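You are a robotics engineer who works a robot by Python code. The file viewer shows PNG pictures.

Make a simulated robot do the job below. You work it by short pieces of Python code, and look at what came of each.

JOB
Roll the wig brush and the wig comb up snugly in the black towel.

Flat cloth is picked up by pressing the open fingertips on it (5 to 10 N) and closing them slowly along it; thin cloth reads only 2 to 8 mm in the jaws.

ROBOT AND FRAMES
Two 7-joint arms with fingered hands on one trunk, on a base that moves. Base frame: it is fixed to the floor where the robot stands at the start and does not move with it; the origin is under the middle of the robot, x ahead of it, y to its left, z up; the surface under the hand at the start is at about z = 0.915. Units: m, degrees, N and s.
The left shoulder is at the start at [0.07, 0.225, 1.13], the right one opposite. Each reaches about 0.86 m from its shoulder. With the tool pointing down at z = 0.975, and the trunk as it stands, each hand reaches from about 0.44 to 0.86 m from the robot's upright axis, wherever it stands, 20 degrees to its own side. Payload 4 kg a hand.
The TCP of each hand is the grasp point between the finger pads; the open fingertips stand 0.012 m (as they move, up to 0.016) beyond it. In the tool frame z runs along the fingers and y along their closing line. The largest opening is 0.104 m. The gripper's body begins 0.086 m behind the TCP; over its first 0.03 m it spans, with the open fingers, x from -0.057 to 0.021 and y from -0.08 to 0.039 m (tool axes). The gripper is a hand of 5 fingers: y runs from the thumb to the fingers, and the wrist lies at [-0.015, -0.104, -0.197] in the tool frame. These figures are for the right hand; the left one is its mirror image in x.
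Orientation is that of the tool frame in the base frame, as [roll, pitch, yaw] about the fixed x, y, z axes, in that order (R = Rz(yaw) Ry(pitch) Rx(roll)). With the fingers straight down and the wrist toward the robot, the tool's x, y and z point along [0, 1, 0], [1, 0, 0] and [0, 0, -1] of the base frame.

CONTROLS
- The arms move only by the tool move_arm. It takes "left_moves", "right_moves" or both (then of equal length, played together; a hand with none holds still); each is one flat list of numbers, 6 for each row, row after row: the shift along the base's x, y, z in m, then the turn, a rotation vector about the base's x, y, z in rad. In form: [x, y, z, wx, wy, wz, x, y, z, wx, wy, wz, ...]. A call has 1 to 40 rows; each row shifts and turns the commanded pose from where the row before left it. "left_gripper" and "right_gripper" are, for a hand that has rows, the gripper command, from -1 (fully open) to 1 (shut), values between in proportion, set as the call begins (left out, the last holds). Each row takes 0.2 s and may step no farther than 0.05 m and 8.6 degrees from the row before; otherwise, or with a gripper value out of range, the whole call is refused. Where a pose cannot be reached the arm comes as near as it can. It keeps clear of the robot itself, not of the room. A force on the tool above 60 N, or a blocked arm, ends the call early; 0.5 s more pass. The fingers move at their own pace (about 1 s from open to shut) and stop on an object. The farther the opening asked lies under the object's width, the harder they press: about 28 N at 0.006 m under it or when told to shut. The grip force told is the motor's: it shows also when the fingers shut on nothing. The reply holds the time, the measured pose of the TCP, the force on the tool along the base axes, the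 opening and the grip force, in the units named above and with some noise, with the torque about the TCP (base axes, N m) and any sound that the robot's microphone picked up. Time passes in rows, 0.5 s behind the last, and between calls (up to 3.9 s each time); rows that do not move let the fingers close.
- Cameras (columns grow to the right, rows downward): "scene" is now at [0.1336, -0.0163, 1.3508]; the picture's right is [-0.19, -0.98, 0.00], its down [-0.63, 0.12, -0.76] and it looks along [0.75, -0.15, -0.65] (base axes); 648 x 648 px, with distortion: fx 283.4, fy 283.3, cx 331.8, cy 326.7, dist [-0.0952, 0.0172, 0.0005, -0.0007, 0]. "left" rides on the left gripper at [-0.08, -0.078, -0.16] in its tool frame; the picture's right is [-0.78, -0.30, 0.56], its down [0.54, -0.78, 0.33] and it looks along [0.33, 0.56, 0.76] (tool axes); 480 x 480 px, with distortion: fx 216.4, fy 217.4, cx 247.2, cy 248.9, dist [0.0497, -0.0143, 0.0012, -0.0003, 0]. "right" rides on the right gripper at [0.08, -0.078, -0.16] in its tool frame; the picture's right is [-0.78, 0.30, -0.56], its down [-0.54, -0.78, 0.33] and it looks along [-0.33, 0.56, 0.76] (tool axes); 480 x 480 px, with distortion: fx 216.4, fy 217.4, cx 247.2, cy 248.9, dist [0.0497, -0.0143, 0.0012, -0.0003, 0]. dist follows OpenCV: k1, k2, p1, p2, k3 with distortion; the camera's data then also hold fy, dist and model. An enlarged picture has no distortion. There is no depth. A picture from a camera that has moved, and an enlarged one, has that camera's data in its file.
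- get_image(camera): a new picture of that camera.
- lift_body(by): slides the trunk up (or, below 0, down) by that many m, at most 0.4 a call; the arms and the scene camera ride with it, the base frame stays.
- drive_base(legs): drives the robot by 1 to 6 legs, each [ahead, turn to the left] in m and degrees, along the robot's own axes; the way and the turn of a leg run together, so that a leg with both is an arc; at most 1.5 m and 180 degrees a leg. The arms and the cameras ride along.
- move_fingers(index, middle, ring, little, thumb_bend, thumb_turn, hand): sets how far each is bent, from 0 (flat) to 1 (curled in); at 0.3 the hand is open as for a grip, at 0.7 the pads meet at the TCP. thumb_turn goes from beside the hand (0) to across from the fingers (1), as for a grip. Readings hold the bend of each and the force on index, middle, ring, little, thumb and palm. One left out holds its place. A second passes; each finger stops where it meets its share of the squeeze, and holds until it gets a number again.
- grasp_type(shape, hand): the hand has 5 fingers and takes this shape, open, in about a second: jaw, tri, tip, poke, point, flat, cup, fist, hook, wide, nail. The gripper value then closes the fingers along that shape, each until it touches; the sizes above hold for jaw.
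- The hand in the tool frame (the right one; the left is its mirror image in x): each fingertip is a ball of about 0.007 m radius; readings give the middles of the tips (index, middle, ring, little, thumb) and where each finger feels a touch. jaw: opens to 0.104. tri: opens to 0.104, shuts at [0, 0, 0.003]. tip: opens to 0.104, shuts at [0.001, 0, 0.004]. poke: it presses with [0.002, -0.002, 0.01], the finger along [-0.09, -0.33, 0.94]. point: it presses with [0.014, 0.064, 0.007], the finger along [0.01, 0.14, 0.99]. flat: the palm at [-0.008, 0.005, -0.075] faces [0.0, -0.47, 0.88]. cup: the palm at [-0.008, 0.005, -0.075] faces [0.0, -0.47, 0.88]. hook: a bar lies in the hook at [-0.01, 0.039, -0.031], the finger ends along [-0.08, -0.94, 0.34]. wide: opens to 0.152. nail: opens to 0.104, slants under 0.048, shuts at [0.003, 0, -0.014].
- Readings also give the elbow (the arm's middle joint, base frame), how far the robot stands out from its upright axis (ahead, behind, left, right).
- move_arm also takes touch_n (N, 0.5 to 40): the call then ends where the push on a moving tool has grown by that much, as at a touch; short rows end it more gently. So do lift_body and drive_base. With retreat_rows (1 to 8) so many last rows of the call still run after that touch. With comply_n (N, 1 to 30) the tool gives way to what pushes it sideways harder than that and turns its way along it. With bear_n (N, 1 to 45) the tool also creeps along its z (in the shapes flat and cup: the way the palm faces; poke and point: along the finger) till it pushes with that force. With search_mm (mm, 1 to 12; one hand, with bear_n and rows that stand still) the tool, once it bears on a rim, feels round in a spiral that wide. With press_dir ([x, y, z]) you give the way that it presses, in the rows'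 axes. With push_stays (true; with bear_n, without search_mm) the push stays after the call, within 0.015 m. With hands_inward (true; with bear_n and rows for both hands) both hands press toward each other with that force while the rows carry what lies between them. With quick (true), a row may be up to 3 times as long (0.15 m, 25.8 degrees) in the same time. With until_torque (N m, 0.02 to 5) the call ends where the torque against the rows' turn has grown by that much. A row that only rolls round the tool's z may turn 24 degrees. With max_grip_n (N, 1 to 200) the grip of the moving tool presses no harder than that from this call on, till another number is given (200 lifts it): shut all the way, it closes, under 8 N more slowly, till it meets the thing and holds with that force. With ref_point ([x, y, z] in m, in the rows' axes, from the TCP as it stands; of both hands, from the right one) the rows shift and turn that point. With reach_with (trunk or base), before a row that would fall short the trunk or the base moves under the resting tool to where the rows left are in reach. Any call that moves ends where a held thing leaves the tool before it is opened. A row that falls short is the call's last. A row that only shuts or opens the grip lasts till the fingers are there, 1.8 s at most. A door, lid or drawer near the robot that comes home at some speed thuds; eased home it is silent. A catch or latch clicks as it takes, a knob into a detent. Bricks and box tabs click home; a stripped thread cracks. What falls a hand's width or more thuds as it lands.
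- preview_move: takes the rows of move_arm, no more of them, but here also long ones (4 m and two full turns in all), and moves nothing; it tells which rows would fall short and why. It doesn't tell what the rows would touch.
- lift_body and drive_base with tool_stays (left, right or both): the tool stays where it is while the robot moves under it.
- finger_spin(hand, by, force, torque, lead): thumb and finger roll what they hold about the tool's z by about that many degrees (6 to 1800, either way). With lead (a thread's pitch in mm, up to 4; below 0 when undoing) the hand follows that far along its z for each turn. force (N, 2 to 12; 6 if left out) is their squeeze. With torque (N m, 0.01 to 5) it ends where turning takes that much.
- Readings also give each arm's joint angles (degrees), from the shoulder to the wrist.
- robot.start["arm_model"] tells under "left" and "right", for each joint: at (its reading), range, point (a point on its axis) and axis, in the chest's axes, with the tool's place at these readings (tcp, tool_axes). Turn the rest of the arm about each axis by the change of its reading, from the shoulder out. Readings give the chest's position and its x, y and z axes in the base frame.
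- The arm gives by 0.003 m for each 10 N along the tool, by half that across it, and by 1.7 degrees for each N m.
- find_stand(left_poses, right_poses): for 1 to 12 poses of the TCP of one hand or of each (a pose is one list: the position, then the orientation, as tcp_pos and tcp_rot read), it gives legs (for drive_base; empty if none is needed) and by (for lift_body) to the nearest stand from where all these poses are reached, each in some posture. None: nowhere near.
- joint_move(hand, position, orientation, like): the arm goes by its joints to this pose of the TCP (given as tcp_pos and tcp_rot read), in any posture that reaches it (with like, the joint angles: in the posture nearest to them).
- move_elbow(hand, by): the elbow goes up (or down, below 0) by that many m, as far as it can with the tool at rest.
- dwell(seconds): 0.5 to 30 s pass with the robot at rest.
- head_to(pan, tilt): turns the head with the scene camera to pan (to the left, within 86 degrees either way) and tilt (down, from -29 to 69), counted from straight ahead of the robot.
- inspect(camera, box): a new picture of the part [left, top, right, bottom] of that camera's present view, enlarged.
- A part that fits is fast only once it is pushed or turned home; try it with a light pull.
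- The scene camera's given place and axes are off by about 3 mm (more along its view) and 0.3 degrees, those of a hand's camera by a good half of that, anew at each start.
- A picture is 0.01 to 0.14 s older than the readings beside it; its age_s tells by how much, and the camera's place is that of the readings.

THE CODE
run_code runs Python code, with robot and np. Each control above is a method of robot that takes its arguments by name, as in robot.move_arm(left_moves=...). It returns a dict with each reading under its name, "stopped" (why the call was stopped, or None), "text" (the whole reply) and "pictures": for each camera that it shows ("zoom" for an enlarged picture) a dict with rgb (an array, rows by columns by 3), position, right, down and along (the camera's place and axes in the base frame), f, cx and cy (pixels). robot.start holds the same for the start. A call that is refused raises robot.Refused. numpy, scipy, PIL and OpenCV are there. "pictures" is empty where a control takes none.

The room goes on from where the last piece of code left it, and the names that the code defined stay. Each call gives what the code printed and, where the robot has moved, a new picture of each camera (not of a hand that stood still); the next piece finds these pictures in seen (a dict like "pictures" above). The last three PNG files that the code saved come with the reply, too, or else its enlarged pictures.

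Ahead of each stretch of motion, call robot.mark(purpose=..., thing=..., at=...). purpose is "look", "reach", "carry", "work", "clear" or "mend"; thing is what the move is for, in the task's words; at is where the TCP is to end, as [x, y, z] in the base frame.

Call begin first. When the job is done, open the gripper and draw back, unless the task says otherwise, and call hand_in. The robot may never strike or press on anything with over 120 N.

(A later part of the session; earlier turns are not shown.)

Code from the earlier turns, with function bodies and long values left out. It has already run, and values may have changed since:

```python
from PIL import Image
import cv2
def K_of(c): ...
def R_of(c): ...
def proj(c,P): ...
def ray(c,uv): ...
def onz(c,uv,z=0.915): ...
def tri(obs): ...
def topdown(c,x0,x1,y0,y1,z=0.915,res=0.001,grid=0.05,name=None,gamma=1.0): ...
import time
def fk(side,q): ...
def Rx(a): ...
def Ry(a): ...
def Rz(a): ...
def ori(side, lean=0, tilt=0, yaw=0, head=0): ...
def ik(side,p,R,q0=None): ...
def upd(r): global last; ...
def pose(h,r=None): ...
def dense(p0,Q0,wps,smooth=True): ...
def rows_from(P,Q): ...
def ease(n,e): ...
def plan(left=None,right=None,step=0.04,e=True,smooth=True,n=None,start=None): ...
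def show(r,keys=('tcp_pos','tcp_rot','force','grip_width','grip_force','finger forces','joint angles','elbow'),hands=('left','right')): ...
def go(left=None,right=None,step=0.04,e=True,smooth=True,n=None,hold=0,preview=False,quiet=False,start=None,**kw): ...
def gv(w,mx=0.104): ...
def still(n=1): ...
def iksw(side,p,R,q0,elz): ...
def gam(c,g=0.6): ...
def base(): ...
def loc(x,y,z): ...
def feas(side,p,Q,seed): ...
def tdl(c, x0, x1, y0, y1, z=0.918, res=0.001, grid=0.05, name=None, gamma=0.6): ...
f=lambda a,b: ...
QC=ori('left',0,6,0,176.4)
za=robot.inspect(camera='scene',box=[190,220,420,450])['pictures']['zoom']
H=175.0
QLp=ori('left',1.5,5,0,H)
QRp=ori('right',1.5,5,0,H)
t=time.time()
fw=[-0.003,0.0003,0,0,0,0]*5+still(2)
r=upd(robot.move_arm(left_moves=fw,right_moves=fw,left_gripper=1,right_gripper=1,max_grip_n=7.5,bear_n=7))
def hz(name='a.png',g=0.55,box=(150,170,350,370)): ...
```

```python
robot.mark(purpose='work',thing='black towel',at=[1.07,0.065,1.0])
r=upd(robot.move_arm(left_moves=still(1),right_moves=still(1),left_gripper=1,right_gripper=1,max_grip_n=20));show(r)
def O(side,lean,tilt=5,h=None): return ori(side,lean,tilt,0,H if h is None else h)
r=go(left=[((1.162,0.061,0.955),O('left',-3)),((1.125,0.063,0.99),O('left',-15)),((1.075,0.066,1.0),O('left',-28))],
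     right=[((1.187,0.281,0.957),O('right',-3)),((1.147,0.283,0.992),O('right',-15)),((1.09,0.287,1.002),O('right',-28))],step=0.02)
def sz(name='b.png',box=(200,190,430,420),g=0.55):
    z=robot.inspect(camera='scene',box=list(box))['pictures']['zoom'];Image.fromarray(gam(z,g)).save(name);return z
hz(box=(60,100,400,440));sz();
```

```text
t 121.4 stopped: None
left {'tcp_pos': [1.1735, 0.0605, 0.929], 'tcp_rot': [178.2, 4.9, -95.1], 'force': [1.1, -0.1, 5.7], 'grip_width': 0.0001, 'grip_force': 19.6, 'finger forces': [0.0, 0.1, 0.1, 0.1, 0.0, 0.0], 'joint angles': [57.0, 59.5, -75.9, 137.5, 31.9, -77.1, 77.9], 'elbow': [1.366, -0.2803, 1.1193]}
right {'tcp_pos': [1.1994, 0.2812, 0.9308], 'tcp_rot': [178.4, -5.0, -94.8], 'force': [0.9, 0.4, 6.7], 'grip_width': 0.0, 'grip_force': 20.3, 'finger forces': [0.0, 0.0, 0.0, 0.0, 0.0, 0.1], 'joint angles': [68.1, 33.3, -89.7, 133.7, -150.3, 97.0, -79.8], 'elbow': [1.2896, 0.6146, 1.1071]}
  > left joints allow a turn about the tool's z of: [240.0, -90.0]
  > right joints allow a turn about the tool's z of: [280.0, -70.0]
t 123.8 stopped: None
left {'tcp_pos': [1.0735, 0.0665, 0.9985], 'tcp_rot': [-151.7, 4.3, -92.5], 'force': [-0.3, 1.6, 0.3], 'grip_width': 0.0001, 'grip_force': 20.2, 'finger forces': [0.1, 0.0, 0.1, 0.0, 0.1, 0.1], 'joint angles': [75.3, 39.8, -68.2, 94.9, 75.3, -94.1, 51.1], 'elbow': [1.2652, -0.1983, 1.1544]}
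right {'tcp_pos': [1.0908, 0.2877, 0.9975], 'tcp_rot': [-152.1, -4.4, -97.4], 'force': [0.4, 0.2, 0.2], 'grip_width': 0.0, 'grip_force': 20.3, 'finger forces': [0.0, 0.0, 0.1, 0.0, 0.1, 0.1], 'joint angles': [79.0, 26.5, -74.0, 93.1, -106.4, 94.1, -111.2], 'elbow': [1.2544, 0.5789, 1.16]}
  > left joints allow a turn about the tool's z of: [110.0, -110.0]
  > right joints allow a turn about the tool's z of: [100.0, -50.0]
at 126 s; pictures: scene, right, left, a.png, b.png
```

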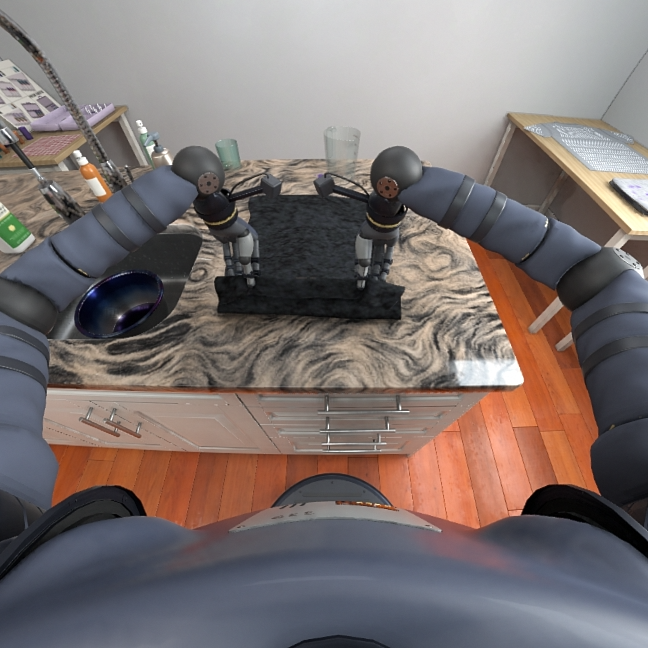

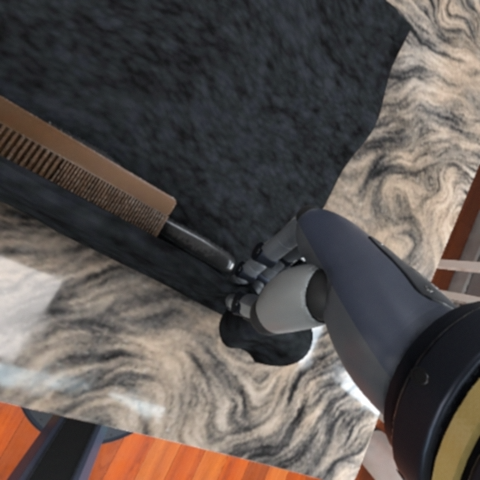

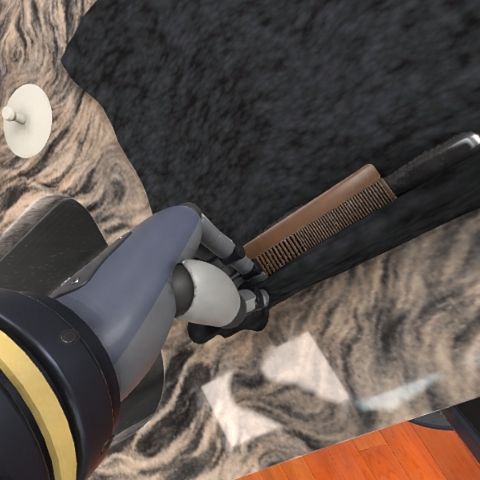

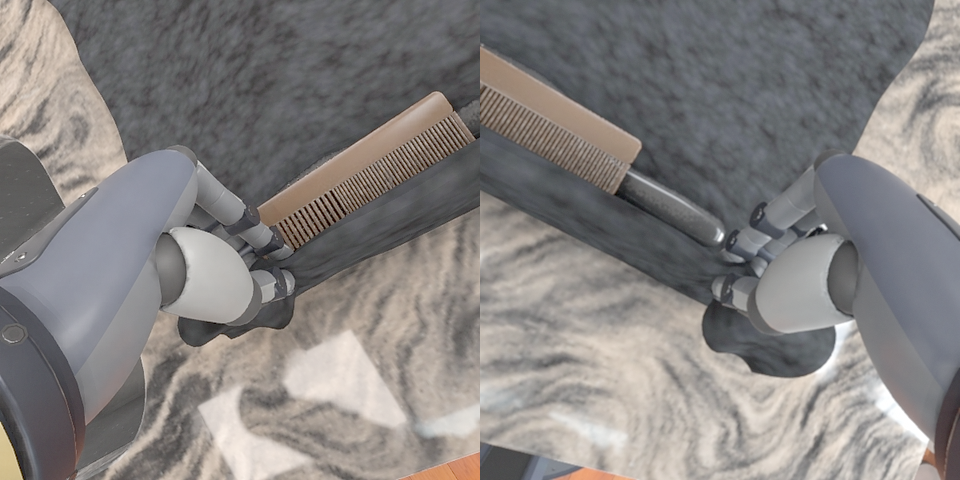

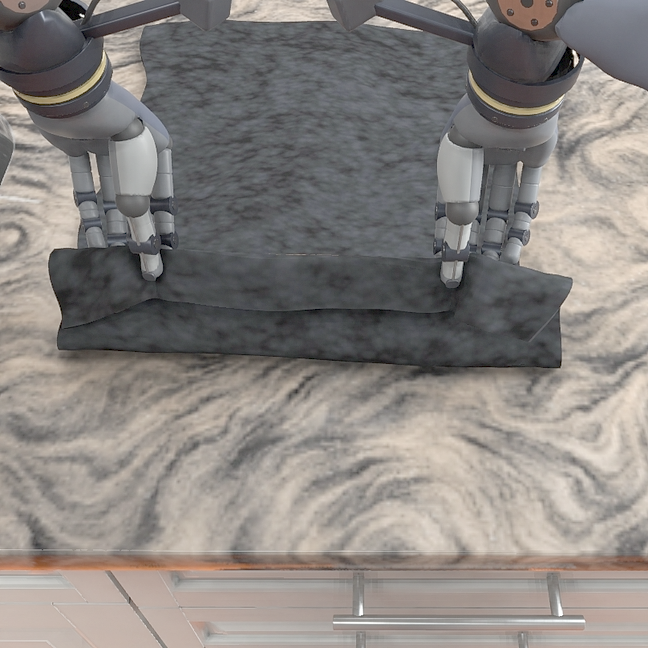

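```python
zs=robot.inspect(camera='scene',box=[200,190,430,420])['pictures']['zoom'];cl=seen['left'];cr=seen['right']
for uv in [(60,349),(150,352),(310,360),(450,366),(560,367)]: print(uv,onz(zs,uv,0.922),onz(zs,uv,0.93))
print('comb corners',tri([(cl,(373,164)),(cr,(177,202))]),tri([(cl,(396,199)),(cr,(158,235))]))
print('handle end',tri([(cl,(476,138)),(cr,(231,265))]))
```

```text
(60, 349) [ 1.095 -0.023  0.922] [ 1.101 -0.019  0.93 ]
(150, 352) [1.101 0.051 0.922] [1.107 0.054 0.93 ]
(310, 360) [1.114 0.18  0.922] [1.12  0.181 0.93 ]
(450, 366) [1.125 0.292 0.922] [1.131 0.291 0.93 ]
(560, 367) [1.129 0.38  0.922] [1.135 0.377 0.93 ]
comb corners (array([1.047, 0.207, 0.977]), [3.678828971673888e-05, 3.678828971660356e-05]) (array([1.08 , 0.205, 0.973]), [0.00015570262303870775, 0.00015570262303855653])
handle end (array([1.076, 0.284, 0.947]), [0.0008802105055238508, 0.0008802105055236477])
at 131 s; pictures: 112_zoom.png
```

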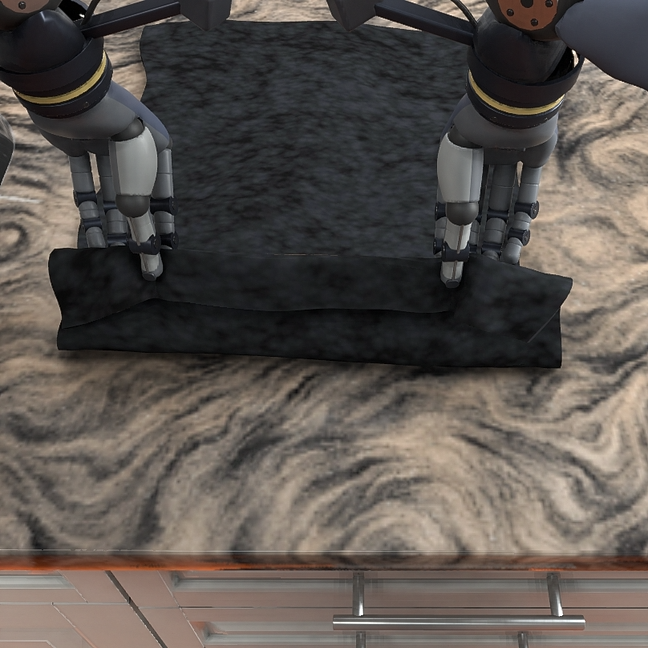

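```python
robot.mark(purpose='work',thing='black towel',at=[1.015,0.07,0.968])
r=go(left=[((1.04,0.069,0.993),O('left',-36)),((1.014,0.071,0.968),O('left',-42))],
     right=[((1.056,0.289,0.99),O('right',-36)),((1.026,0.292,0.958),O('right',-42))],step=0.016)
hz(box=(60,100,400,440));sz();
```

```text
t 133.3 stopped: None
left {'tcp_pos': [1.0147, 0.0708, 0.9653], 'tcp_rot': [-137.8, 3.6, -91.9], 'force': [0.8, -0.6, -1.2], 'grip_width': 0.0001, 'grip_force': 20.0, 'finger forces': [0.0, 0.0, 0.0, 0.0, 0.0, 0.0], 'joint angles': [78.5, 24.1, -72.1, 59.2, 80.1, -97.9, 33.5], 'elbow': [1.2236, -0.1182, 1.1568]}
right {'tcp_pos': [1.0236, 0.2912, 0.9598], 'tcp_rot': [-137.5, -3.6, -98.4], 'force': [-0.7, -0.3, -0.2], 'grip_width': 0.0, 'grip_force': 19.7, 'finger forces': [0.1, 0.1, 0.0, 0.1, 0.0, 0.1], 'joint angles': [79.5, 12.5, -75.1, 54.6, -99.4, 95.2, -133.1], 'elbow': [1.2278, 0.5041, 1.1579]}
  > left joints allow a turn about the tool's z of: [60.0, -70.0]
  > right joints allow a turn about the tool's z of: [50.0, -30.0]
at 134 s; pictures: scene, right, left, a.png, b.png
```

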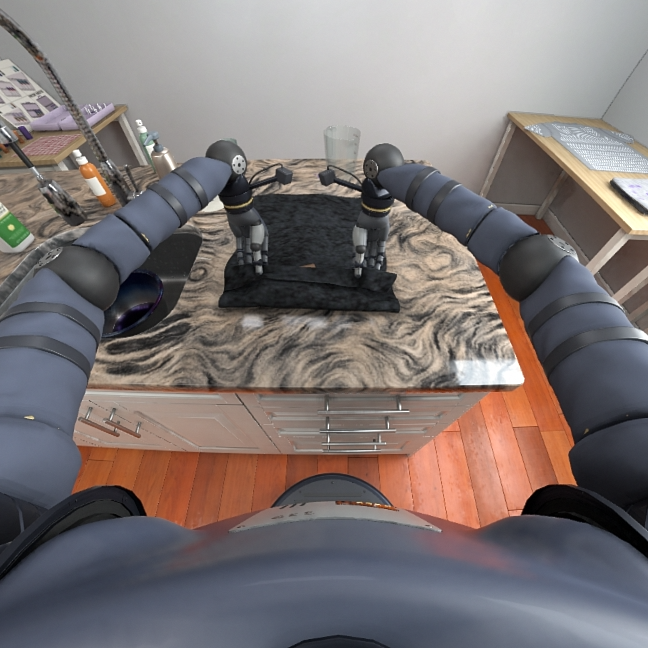

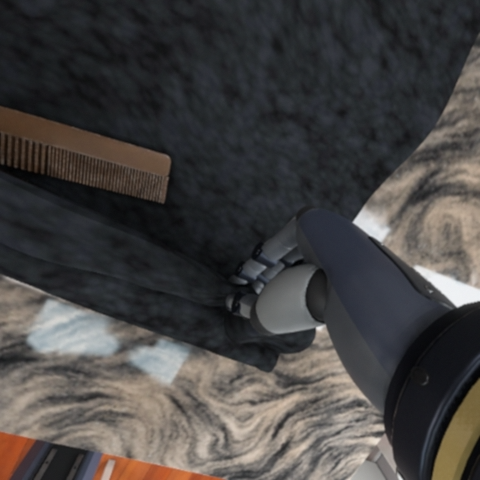

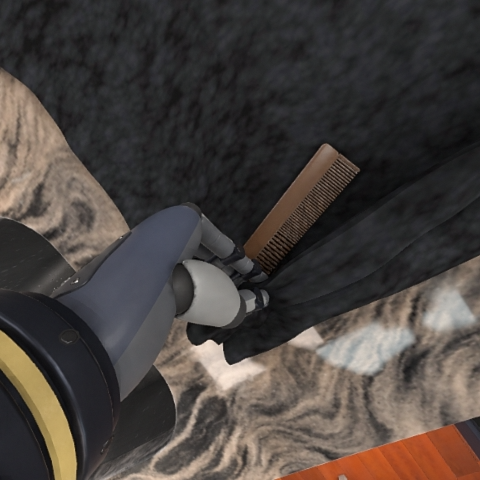

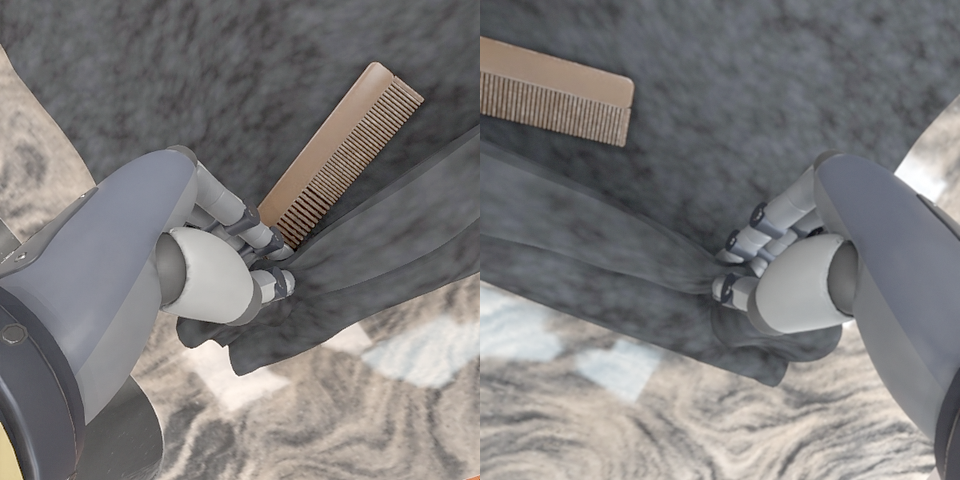

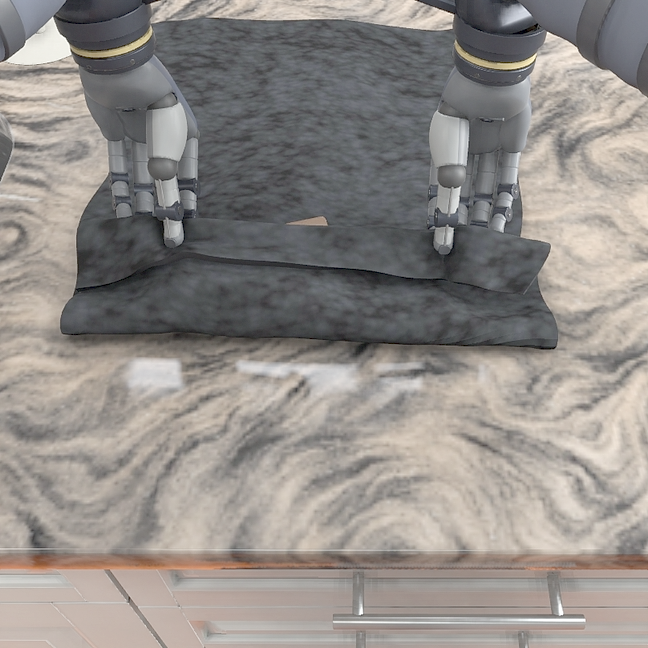

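```python
cl=seen['left'];cr=seen['right']
a=tdl(cl,0.88,1.15,-0.05,0.30,z=0.926,res=0.0005,grid=0.025);b=tdl(cr,0.88,1.15,-0.05,0.30,z=0.926,res=0.0005,grid=0.025)
Image.fromarray(np.hstack([a,b])).save('td1.png')
print(tri([(cl,(327,143)),(cr,(170,156))]),tri([(cl,(359,169)),(cr,(165,203))]))
```

```text
(array([0.956, 0.19 , 0.946]), [0.0006224470864628031, 0.0006224470864626148]) (array([0.99 , 0.2  , 0.939]), [0.0011277532278505295, 0.0011277532278505132])
at 134 s; pictures: td1.png
```

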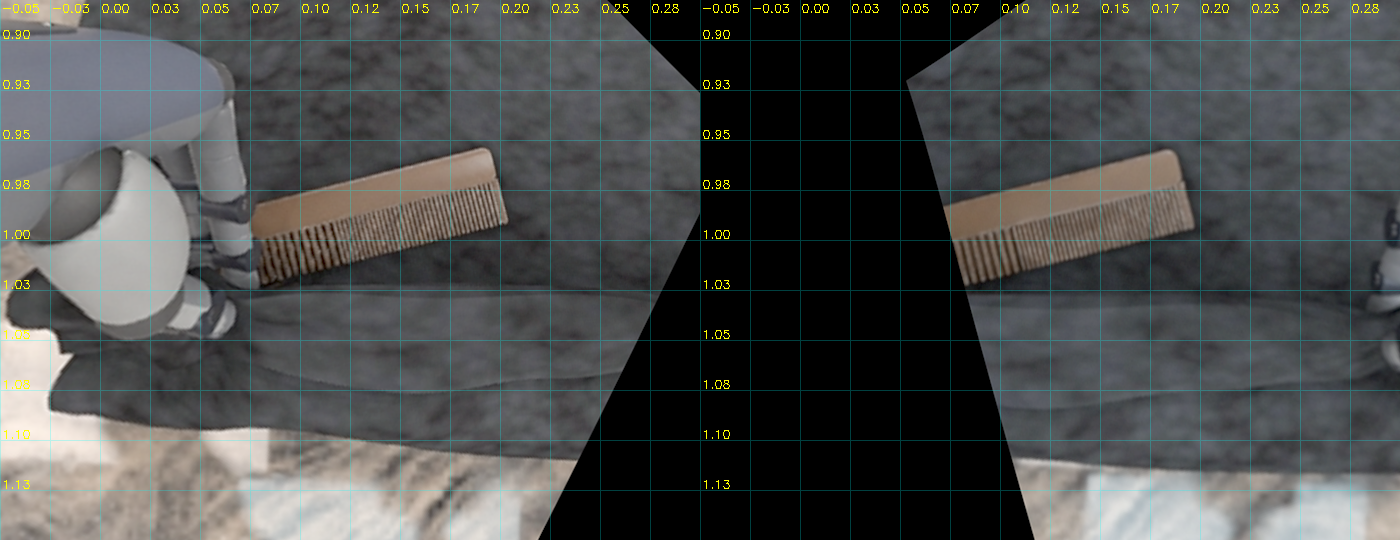

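```python
robot.mark(purpose='mend',thing='black towel',at=[1.175,0.06,0.933])
r=go(left=[((1.05,0.069,0.995),O('left',-32)),((1.12,0.064,0.99),O('left',-14)),((1.165,0.061,0.955),O('left',-2)),((1.176,0.06,0.934),O('left',1))],
     right=[((1.065,0.289,0.995),O('right',-32)),((1.142,0.284,0.992),O('right',-14)),((1.19,0.281,0.957),O('right',-2)),((1.201,0.281,0.936),O('right',1))],step=0.03)
hz(box=(100,20,440,360));z=sz();tdl(z,0.92,1.32,-0.08,0.44,z=0.926,res=0.0006,name='td1.png');
```

```text
t 136.7 stopped: None
left {'tcp_pos': [1.1778, 0.0592, 0.9334], 'tcp_rot': [179.1, 5.0, -95.0], 'force': [-0.4, 2.0, 0.5], 'grip_width': 0.0001, 'grip_force': 19.6, 'finger forces': [0.1, 0.1, 0.0, 0.0, 0.0, 0.1], 'joint angles': [57.9, 60.0, -75.5, 138.2, 34.0, -77.6, 77.7], 'elbow': [1.3647, -0.2815, 1.1233]}
right {'tcp_pos': [1.2035, 0.2854, 0.9353], 'tcp_rot': [179.0, -5.1, -95.1], 'force': [-0.9, -2.2, 0.9], 'grip_width': 0.0, 'grip_force': 20.0, 'finger forces': [0.1, 0.0, 0.0, 0.1, 0.1, 0.0], 'joint angles': [69.8, 33.8, -90.3, 135.2, -148.4, 97.4, -78.5], 'elbow': [1.2876, 0.6163, 1.1168]}
  > left joints allow a turn about the tool's z of: [240.0, -90.0]
  > right joints allow a turn about the tool's z of: [280.0, -70.0]
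at 137 s; pictures: scene, right, left, a.png, b.png, td1.png
```

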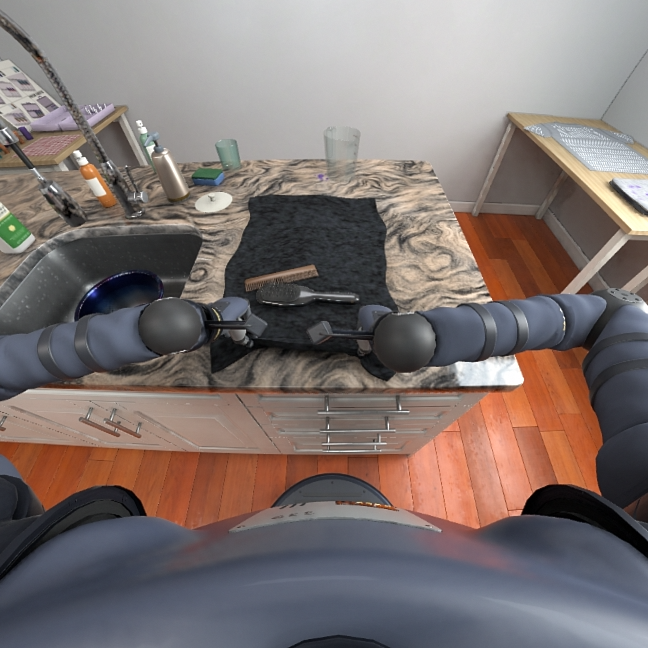

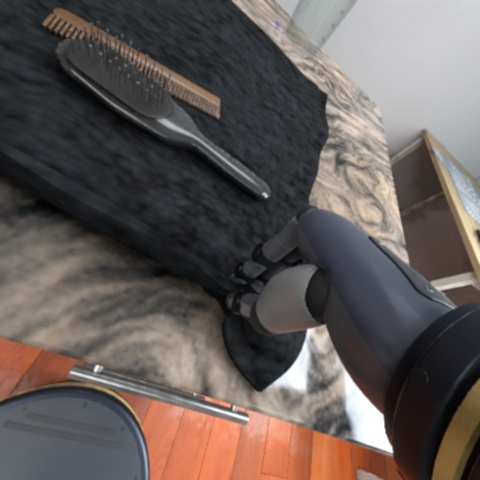

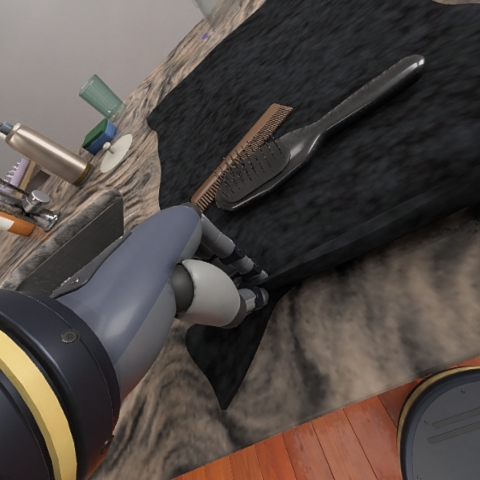

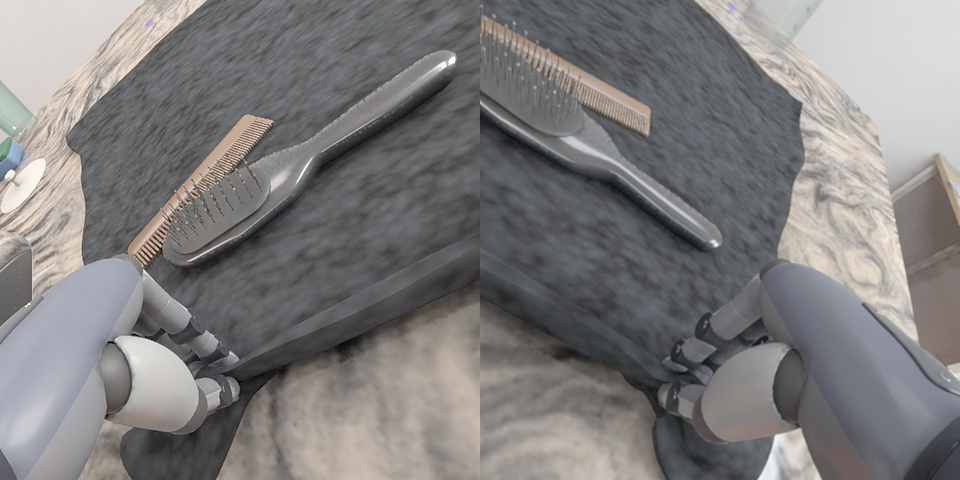

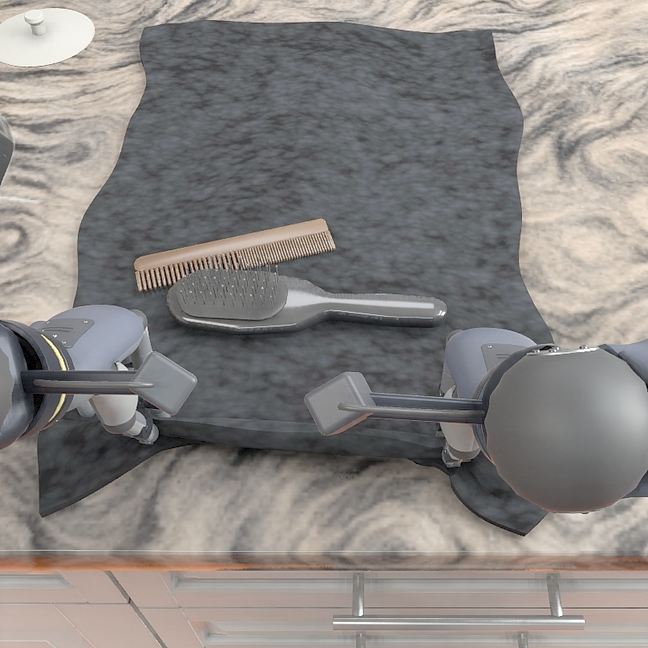

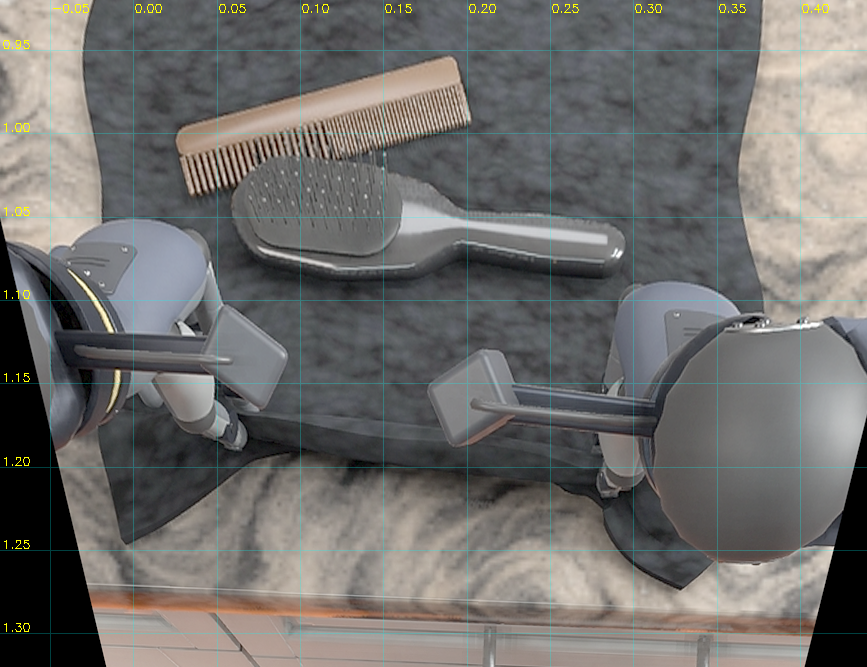

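```python
robot.mark(purpose='mend',thing='wig comb',at=[0.9825,0.165,0.93])
r=upd(robot.move_arm(right_moves=still(2),right_gripper=gv(0.05)))
QK=ori('right',1,3,0,194)
w=[((1.195,0.28,0.975),O('right',0)),((1.06,0.2,1.0),ori('right',0,4,0,187)),((0.985,0.166,0.98),QK),((0.9825,0.165,0.95),QK)]
go(right=w,preview=True)
r=go(right=w,step=0.035)
c=robot.get_image(camera='right')['pictures']['right']
tdl(c,0.92,1.12,0.0,0.30,z=0.926,res=0.0004,grid=0.025,name='td1.png');sz();
```

```text
9 rows every row is in reach
right fingertips at the last pose, as now bent (base frame): [[0.952, 0.147, 0.946], [0.948, 0.164, 0.945], [0.944, 0.179, 0.947], [0.938, 0.195, 0.96], [1.015, 0.169, 0.946]]
t 140.7 stopped: None
right {'tcp_pos': [0.9814, 0.1589, 0.9492], 'tcp_rot': [178.9, -3.0, -75.9], 'force': [-0.1, -0.6, -0.5], 'grip_width': 0.0498, 'grip_force': 0.1, 'finger forces': [0.0, 0.0, 0.1, 0.0, 0.0, 0.0], 'joint angles': [77.1, 9.2, -83.9, 77.1, -133.1, 65.7, -122.0], 'elbow': [1.2275, 0.4836, 1.1451]}
  > right joints allow a turn about the tool's z of: [70.0, -30.0]
at 141 s; pictures: scene, right, td1.png, b.png
```

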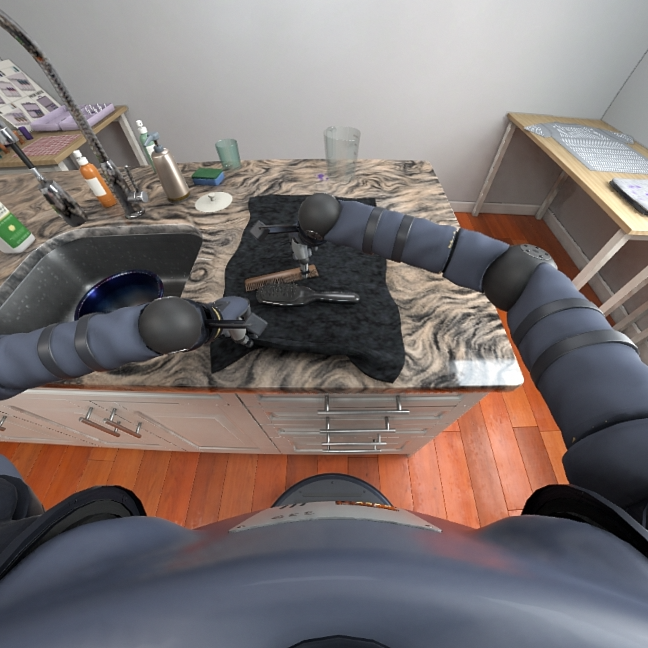

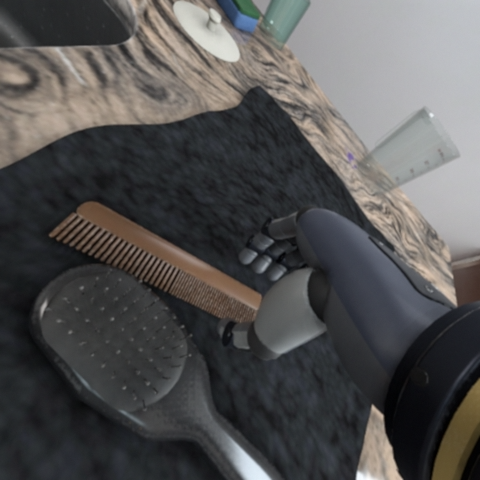

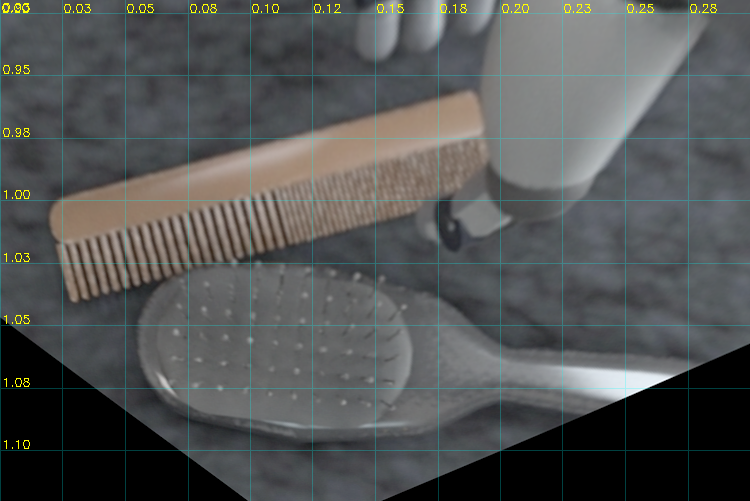

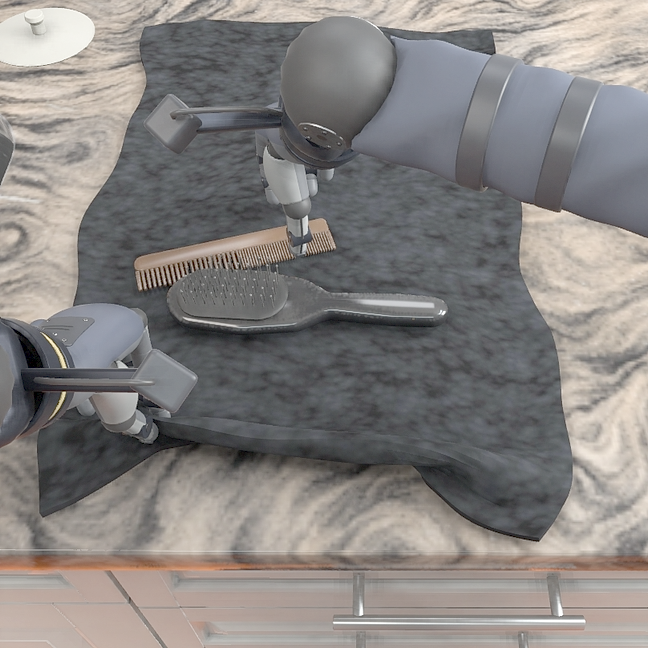

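```python
r=go(right=[((0.984,0.161,0.9285),QK)],step=0.005,e=False,touch_n=2.5)
r=upd(robot.move_arm(right_moves=still(3),right_gripper=1,max_grip_n=7));show(r,hands=('right',));print(r.get('right_touch'),r['right_fingertips'])
p,Q=pose('right')
robot.mark(purpose='mend',thing='wig comb',at=[1.108,0.2,0.945])
if r['right_grip_width']>0.028:
    r=go(right=[(p+[0,0.004,0.02],Q),(p+[0.008,0.015,0.06],Q)],step=0.016)
    print(r.get('right_touch'))
z=sz();
```

```text
t 142.5 stopped: stopped in row 5 (right hand): the force on the tool changed by as much as was asked; the commanded pose now lies on the row's line, as far along as the tool got
right {'tcp_pos': [0.9838, 0.163, 0.9296], 'tcp_rot': [178.9, -3.0, -75.9], 'force': [-0.4, -0.2, 0.3], 'grip_width': 0.0506, 'grip_force': 0.0, 'finger forces': [0.0, 0.0, 0.0, 0.1, 0.0, 0.0], 'joint angles': [75.5, 9.7, -85.1, 77.1, -134.6, 64.1, -121.2], 'elbow': [1.2325, 0.4863, 1.1308]}
  > right joints allow a turn about the tool's z of: [80.0, -30.0]
  > stopped in row 5 (right hand): the force on the tool changed by as much as was asked; the commanded pose now lies on the row's line, as far along as the tool got
t 143.6 stopped: None
right {'tcp_pos': [0.9833, 0.1629, 0.9301], 'tcp_rot': [178.7, -3.0, -75.8], 'force': [-0.9, 0.0, 2.6], 'grip_width': 0.0351, 'grip_force': 4.5, 'finger forces': [0.9, 0.3, 0.2, 0.0, 0.9, 0.1], 'joint angles': [75.5, 9.7, -85.0, 77.1, -134.6, 64.1, -121.2], 'elbow': [1.234, 0.4878, 1.1324]}
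  > right joints allow a turn about the tool's z of: [80.0, -30.0]
[[0.0057, 0.017, 0.0077], None, None, None, [0.0005, -0.0233, 0.0063]] [[0.0066, 0.0219, 0.0038], [-0.0113, 0.0218, 0.0037], [-0.027, 0.019, -0.0001], [-0.0426, 0.0217, -0.013], [-0.0003, -0.0306, 0.003]]
t 144.7 stopped: stopped in row 3 (right hand): the held thing left the tool; the commanded pose is now the measured one
right {'tcp_pos': [0.983, 0.1665, 0.946], 'tcp_rot': [178.8, -3.0, -75.7], 'force': [-0.1, -0.2, 0.3], 'grip_width': 0.0186, 'grip_force': 0.1, 'finger forces': [0.0, 0.1, 0.1, 0.0, 0.0, 0.0], 'joint angles': [77.1, 10.5, -84.6, 78.7, -133.1, 65.5, -121.3], 'elbow': [1.2298, 0.4923, 1.143]}
  > right joints allow a turn about the tool's z of: [80.0, -30.0]
  > stopped in row 3 (right hand): the held thing left the tool; the commanded pose is now the measured one
None
at 145 s; pictures: scene, right, b.png
```

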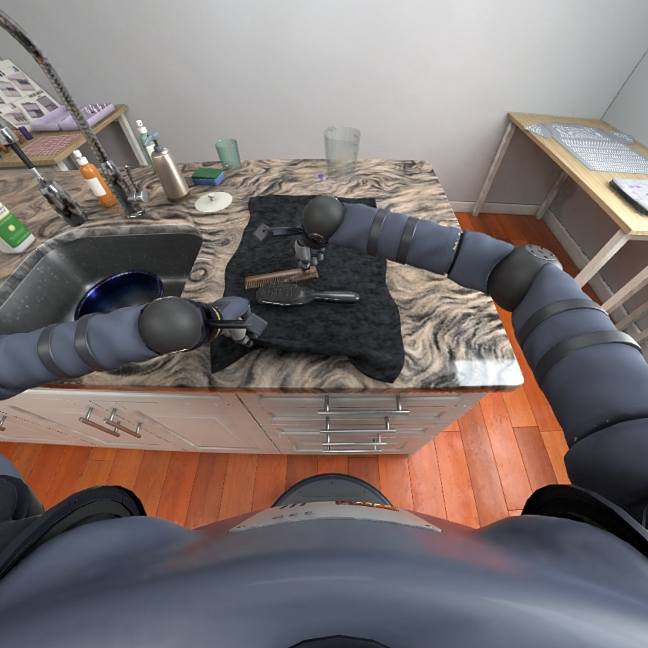

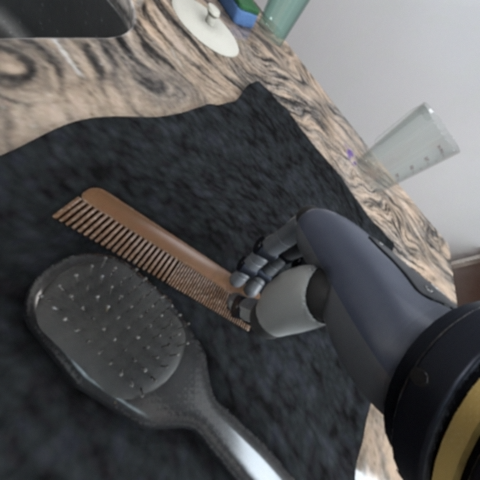

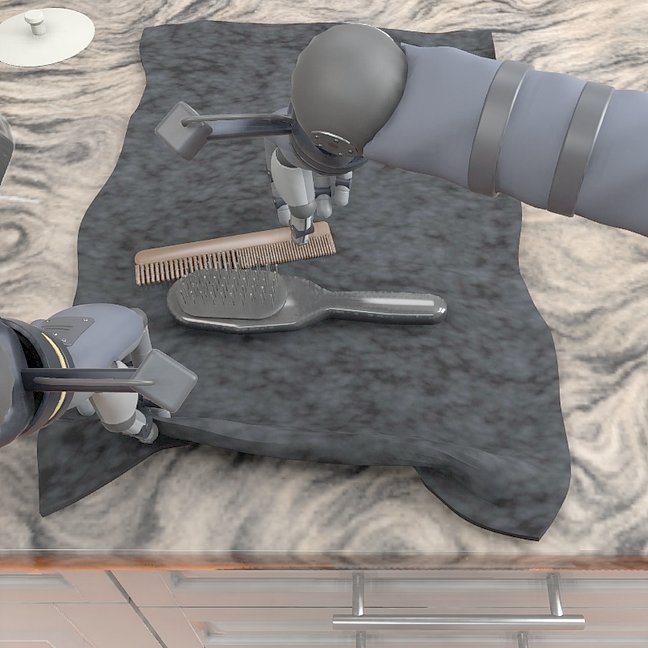

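```python
c=seen['right']
a=tdl(c,0.92,1.12,0.0,0.30,z=0.923,res=0.0004,grid=0.025);b=tdl(z,0.92,1.12,0.0,0.30,z=0.923,res=0.0004,grid=0.025)
Image.fromarray(np.hstack([a,b])).save('td1.png')
```

```text
at 145 s; pictures: td1.png
```

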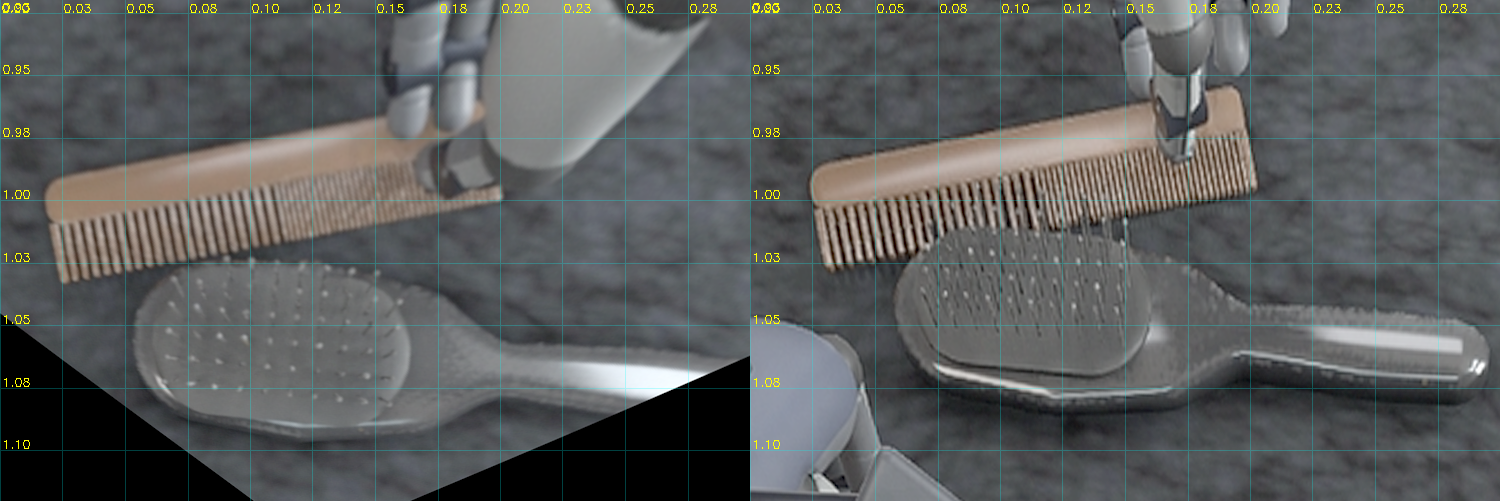

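```python
QK=ori('right',1.5,2,0,190.5)
robot.mark(purpose='mend',thing='wig comb',at=[0.9865,0.158,0.928])
r=upd(robot.move_arm(right_moves=still(1),right_gripper=gv(0.047)))
r=go(right=[((0.9865,0.159,0.932),QK)],step=0.007,e=False,quiet=True)
r=upd(robot.move_arm(right_moves=still(3),bear_n=6));show(r,hands=('right',))
r=upd(robot.move_arm(right_moves=still(5),right_gripper=1,max_grip_n=14,bear_n=6));show(r,hands=('right',));print(r.get('right_touch'),r['right_fingertips'])
r=upd(robot.move_arm(right_moves=[0,0,0.005,0,0,0]*3));show(r,hands=('right',));print(r.get('right_touch'),r['right_fingertips'])
z=sz(box=(220,210,380,370));
```

```text
t 148.2 stopped: None
right {'tcp_pos': [0.9854, 0.1577, 0.9299], 'tcp_rot': [178.5, -2.3, -79.4], 'force': [0.4, 1.7, 4.7], 'grip_width': 0.0475, 'grip_force': 0.0, 'finger forces': [0.0, 0.0, 0.1, 0.1, 0.1, 0.0], 'joint angles': [75.8, 8.1, -86.1, 77.2, -136.9, 66.9, -115.9], 'elbow': [1.2303, 0.4777, 1.1345]}
  > right joints allow a turn about the tool's z of: [70.0, -40.0]
t 149.7 stopped: None
right {'tcp_pos': [0.9864, 0.1582, 0.9269], 'tcp_rot': [178.5, -2.3, -79.4], 'force': [-0.8, -0.1, 3.5], 'grip_width': 0.0275, 'grip_force': 13.6, 'finger forces': [0.0, 0.1, 0.1, 0.1, 0.1, 0.0], 'joint angles': [75.7, 8.1, -86.2, 77.2, -137.1, 66.8, -115.8], 'elbow': [1.2301, 0.4791, 1.1346]}
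  > right joints allow a turn about the tool's z of: [70.0, -40.0]
None [[0.0057, 0.014, 0.0026], [-0.0105, 0.0179, 0.0023], [-0.0278, 0.0182, -0.0019], [-0.0417, 0.0191, -0.012], [0.0009, -0.0111, -0.0016]]
t 151.1 stopped: None
right {'tcp_pos': [0.9864, 0.1573, 0.9411], 'tcp_rot': [178.5, -2.3, -79.4], 'force': [-0.7, -0.2, -0.6], 'grip_width': 0.0001, 'grip_force': 11.8, 'finger forces': [0.2, 0.0, 0.0, 0.0, 0.0, 0.0], 'joint angles': [76.9, 8.1, -85.7, 77.8, -135.9, 67.9, -116.1], 'elbow': [1.2305, 0.4793, 1.1404]}
  > right joints allow a turn about the tool's z of: [70.0, -40.0]
None [[0.0064, 0.0059, 0.0058], [-0.012, 0.0069, 0.0055], [-0.0283, 0.0021, 0.0008], [-0.043, 0.0024, -0.0119], [0.0011, -0.0113, 0.004]]
at 152 s; pictures: scene, right, b.png
```

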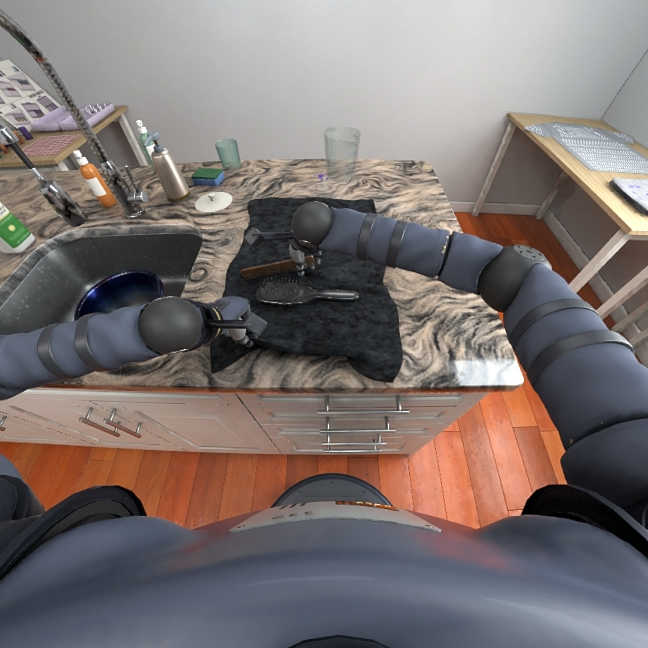

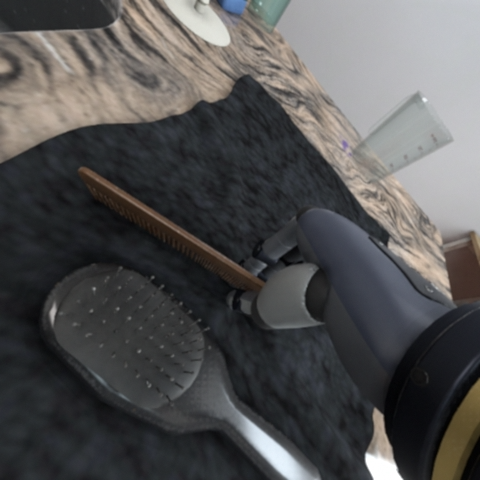

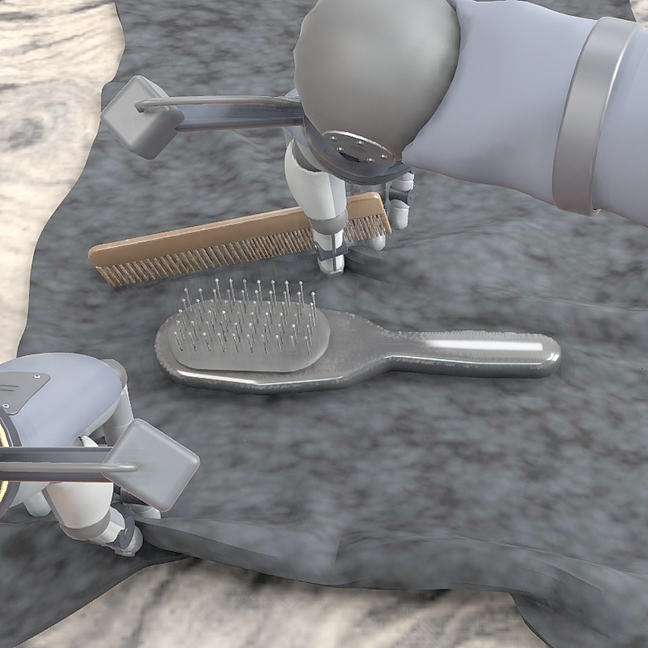

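```python
cr=seen['right']
zr=robot.inspect(camera='right',box=[60,130,320,390])['pictures']['zoom']
zl=robot.inspect(camera='left',box=[160,60,340,240])['pictures']['zoom']
zs=robot.inspect(camera='scene',box=[232,225,332,325])['pictures']['zoom']
Image.fromarray(np.hstack([cv2.resize(gam(zr),(720,720),interpolation=cv2.INTER_CUBIC),cv2.resize(gam(zl),(720,720),interpolation=cv2.INTER_CUBIC)])).save('a.png');Image.fromarray(gam(zs)).save('b.png')
print(tri([(cr,(82,170)),(z,(92,252))]),tri([(cr,(95,200)),(z,(112,287))]))
```

```text
(array([1.014, 0.028, 0.97 ]), [0.00154778094178911, 0.0015477809417890585]) (array([1.006, 0.029, 0.934]), [0.0012841451556065279, 0.0012841451556065383])
at 152 s; pictures: a.png, b.png
```

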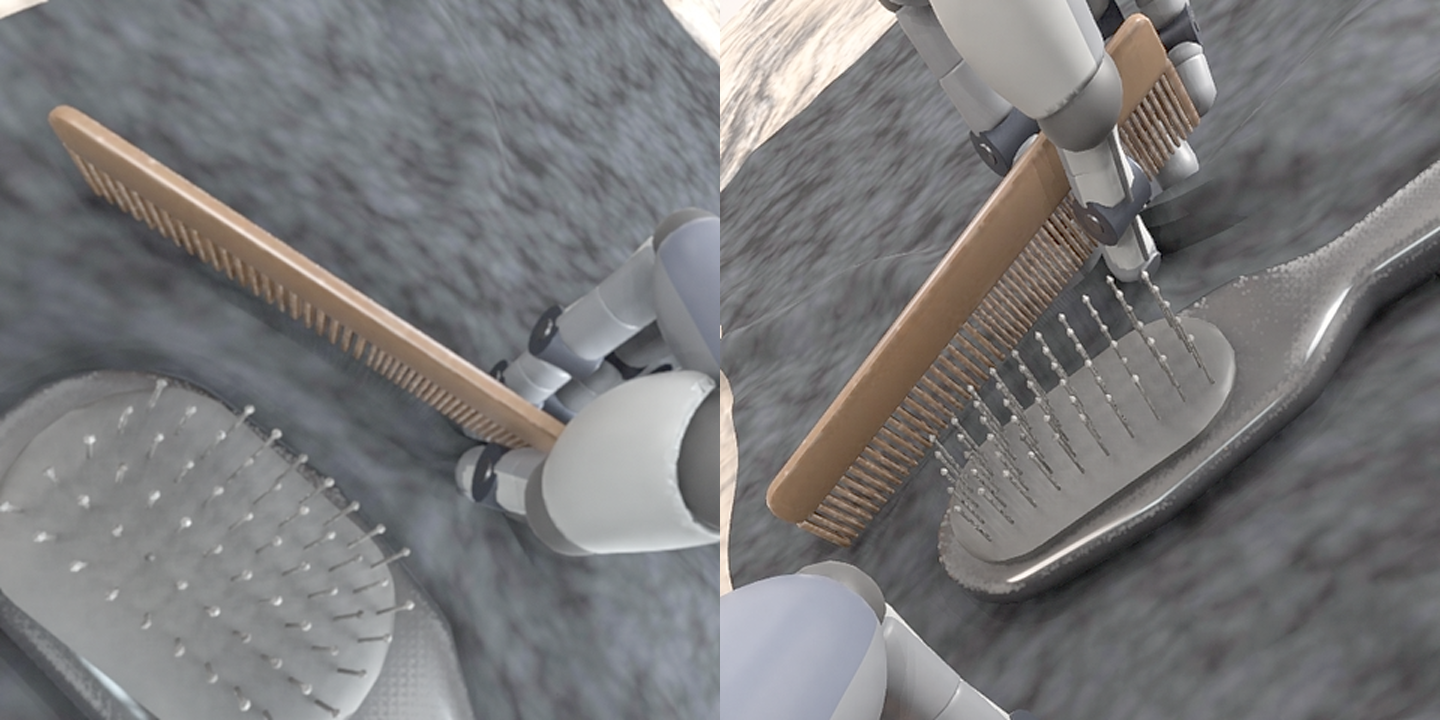

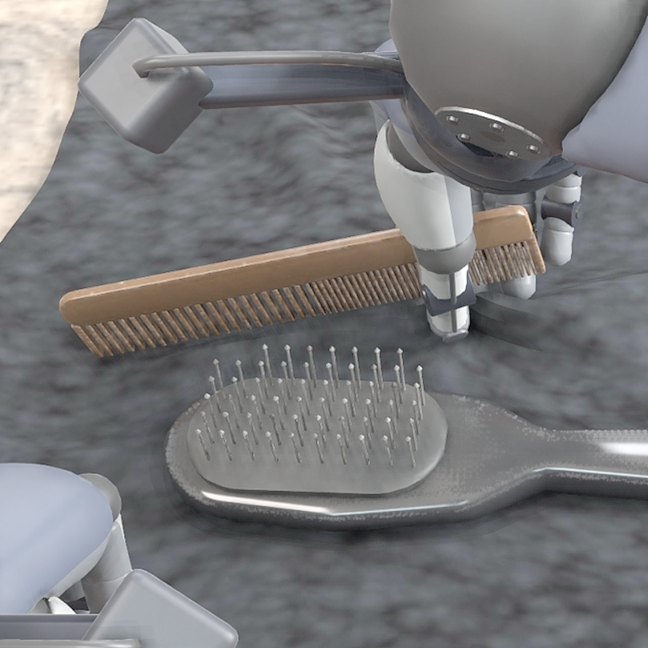

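```python
robot.mark(purpose='mend',thing='wig comb',at=[0.988,0.153,0.96])
r=upd(robot.move_arm(right_moves=still(1)+[0.001,-0.002,0.009,0,0,0]*2,right_gripper=gv(0.014)));show(r,hands=('right',))
r=upd(robot.move_arm(right_moves=still(2),right_gripper=1,max_grip_n=15));show(r,hands=('right',));print(r.get('right_touch'),r['right_fingertips'])
def look3():
    zr=robot.inspect(camera='right',box=[60,130,320,390])['pictures']['zoom']
    zl=robot.inspect(camera='left',box=[160,60,340,240])['pictures']['zoom']
    zs=robot.inspect(camera='scene',box=[232,225,332,325])['pictures']['zoom']
    Image.fromarray(np.hstack([cv2.resize(gam(zr),(720,720),interpolation=cv2.INTER_CUBIC),cv2.resize(gam(zl),(720,720),interpolation=cv2.INTER_CUBIC)])).save('a.png');Image.fromarray(gam(zs)).save('b.png')
    return zr,zl,zs
zr,zl,zs=look3()
```

```text
t 153.2 stopped: None
right {'tcp_pos': [0.9881, 0.1526, 0.9577], 'tcp_rot': [178.5, -2.3, -79.4], 'force': [-0.5, 0.0, 0.3], 'grip_width': 0.0141, 'grip_force': 5.4, 'finger forces': [1.1, 0.1, 0.3, 0.0, 1.5, 0.0], 'joint angles': [78.5, 7.9, -84.9, 78.7, -134.6, 69.8, -116.0], 'elbow': [1.225, 0.4769, 1.1503]}
  > right joints allow a turn about the tool's z of: [70.0, -40.0]
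t 154.7 stopped: None
right {'tcp_pos': [0.9879, 0.1526, 0.9577], 'tcp_rot': [178.5, -2.3, -79.4], 'force': [0.1, 0.3, 0.0], 'grip_width': 0.0056, 'grip_force': 15.2, 'finger forces': [3.6, 2.1, 0.1, 0.0, 5.5, 0.0], 'joint angles': [78.5, 7.8, -84.9, 78.6, -134.6, 69.7, -116.1], 'elbow': [1.225, 0.4769, 1.1503]}
  > right joints allow a turn about the tool's z of: [70.0, -40.0]
[[0.0074, 0.0037, 0.0037], [-0.0097, 0.0006, 0.0034], None, None, [-0.0004, -0.0012, 0.0017]] [[0.0057, 0.0091, 0.0034], [-0.0107, 0.0071, 0.0031], [-0.027, 0.0052, -0.0007], [-0.0427, 0.0059, -0.0122], [0.001, -0.0072, 0.0022]]
at 155 s; pictures: scene, right, a.png, b.png
```

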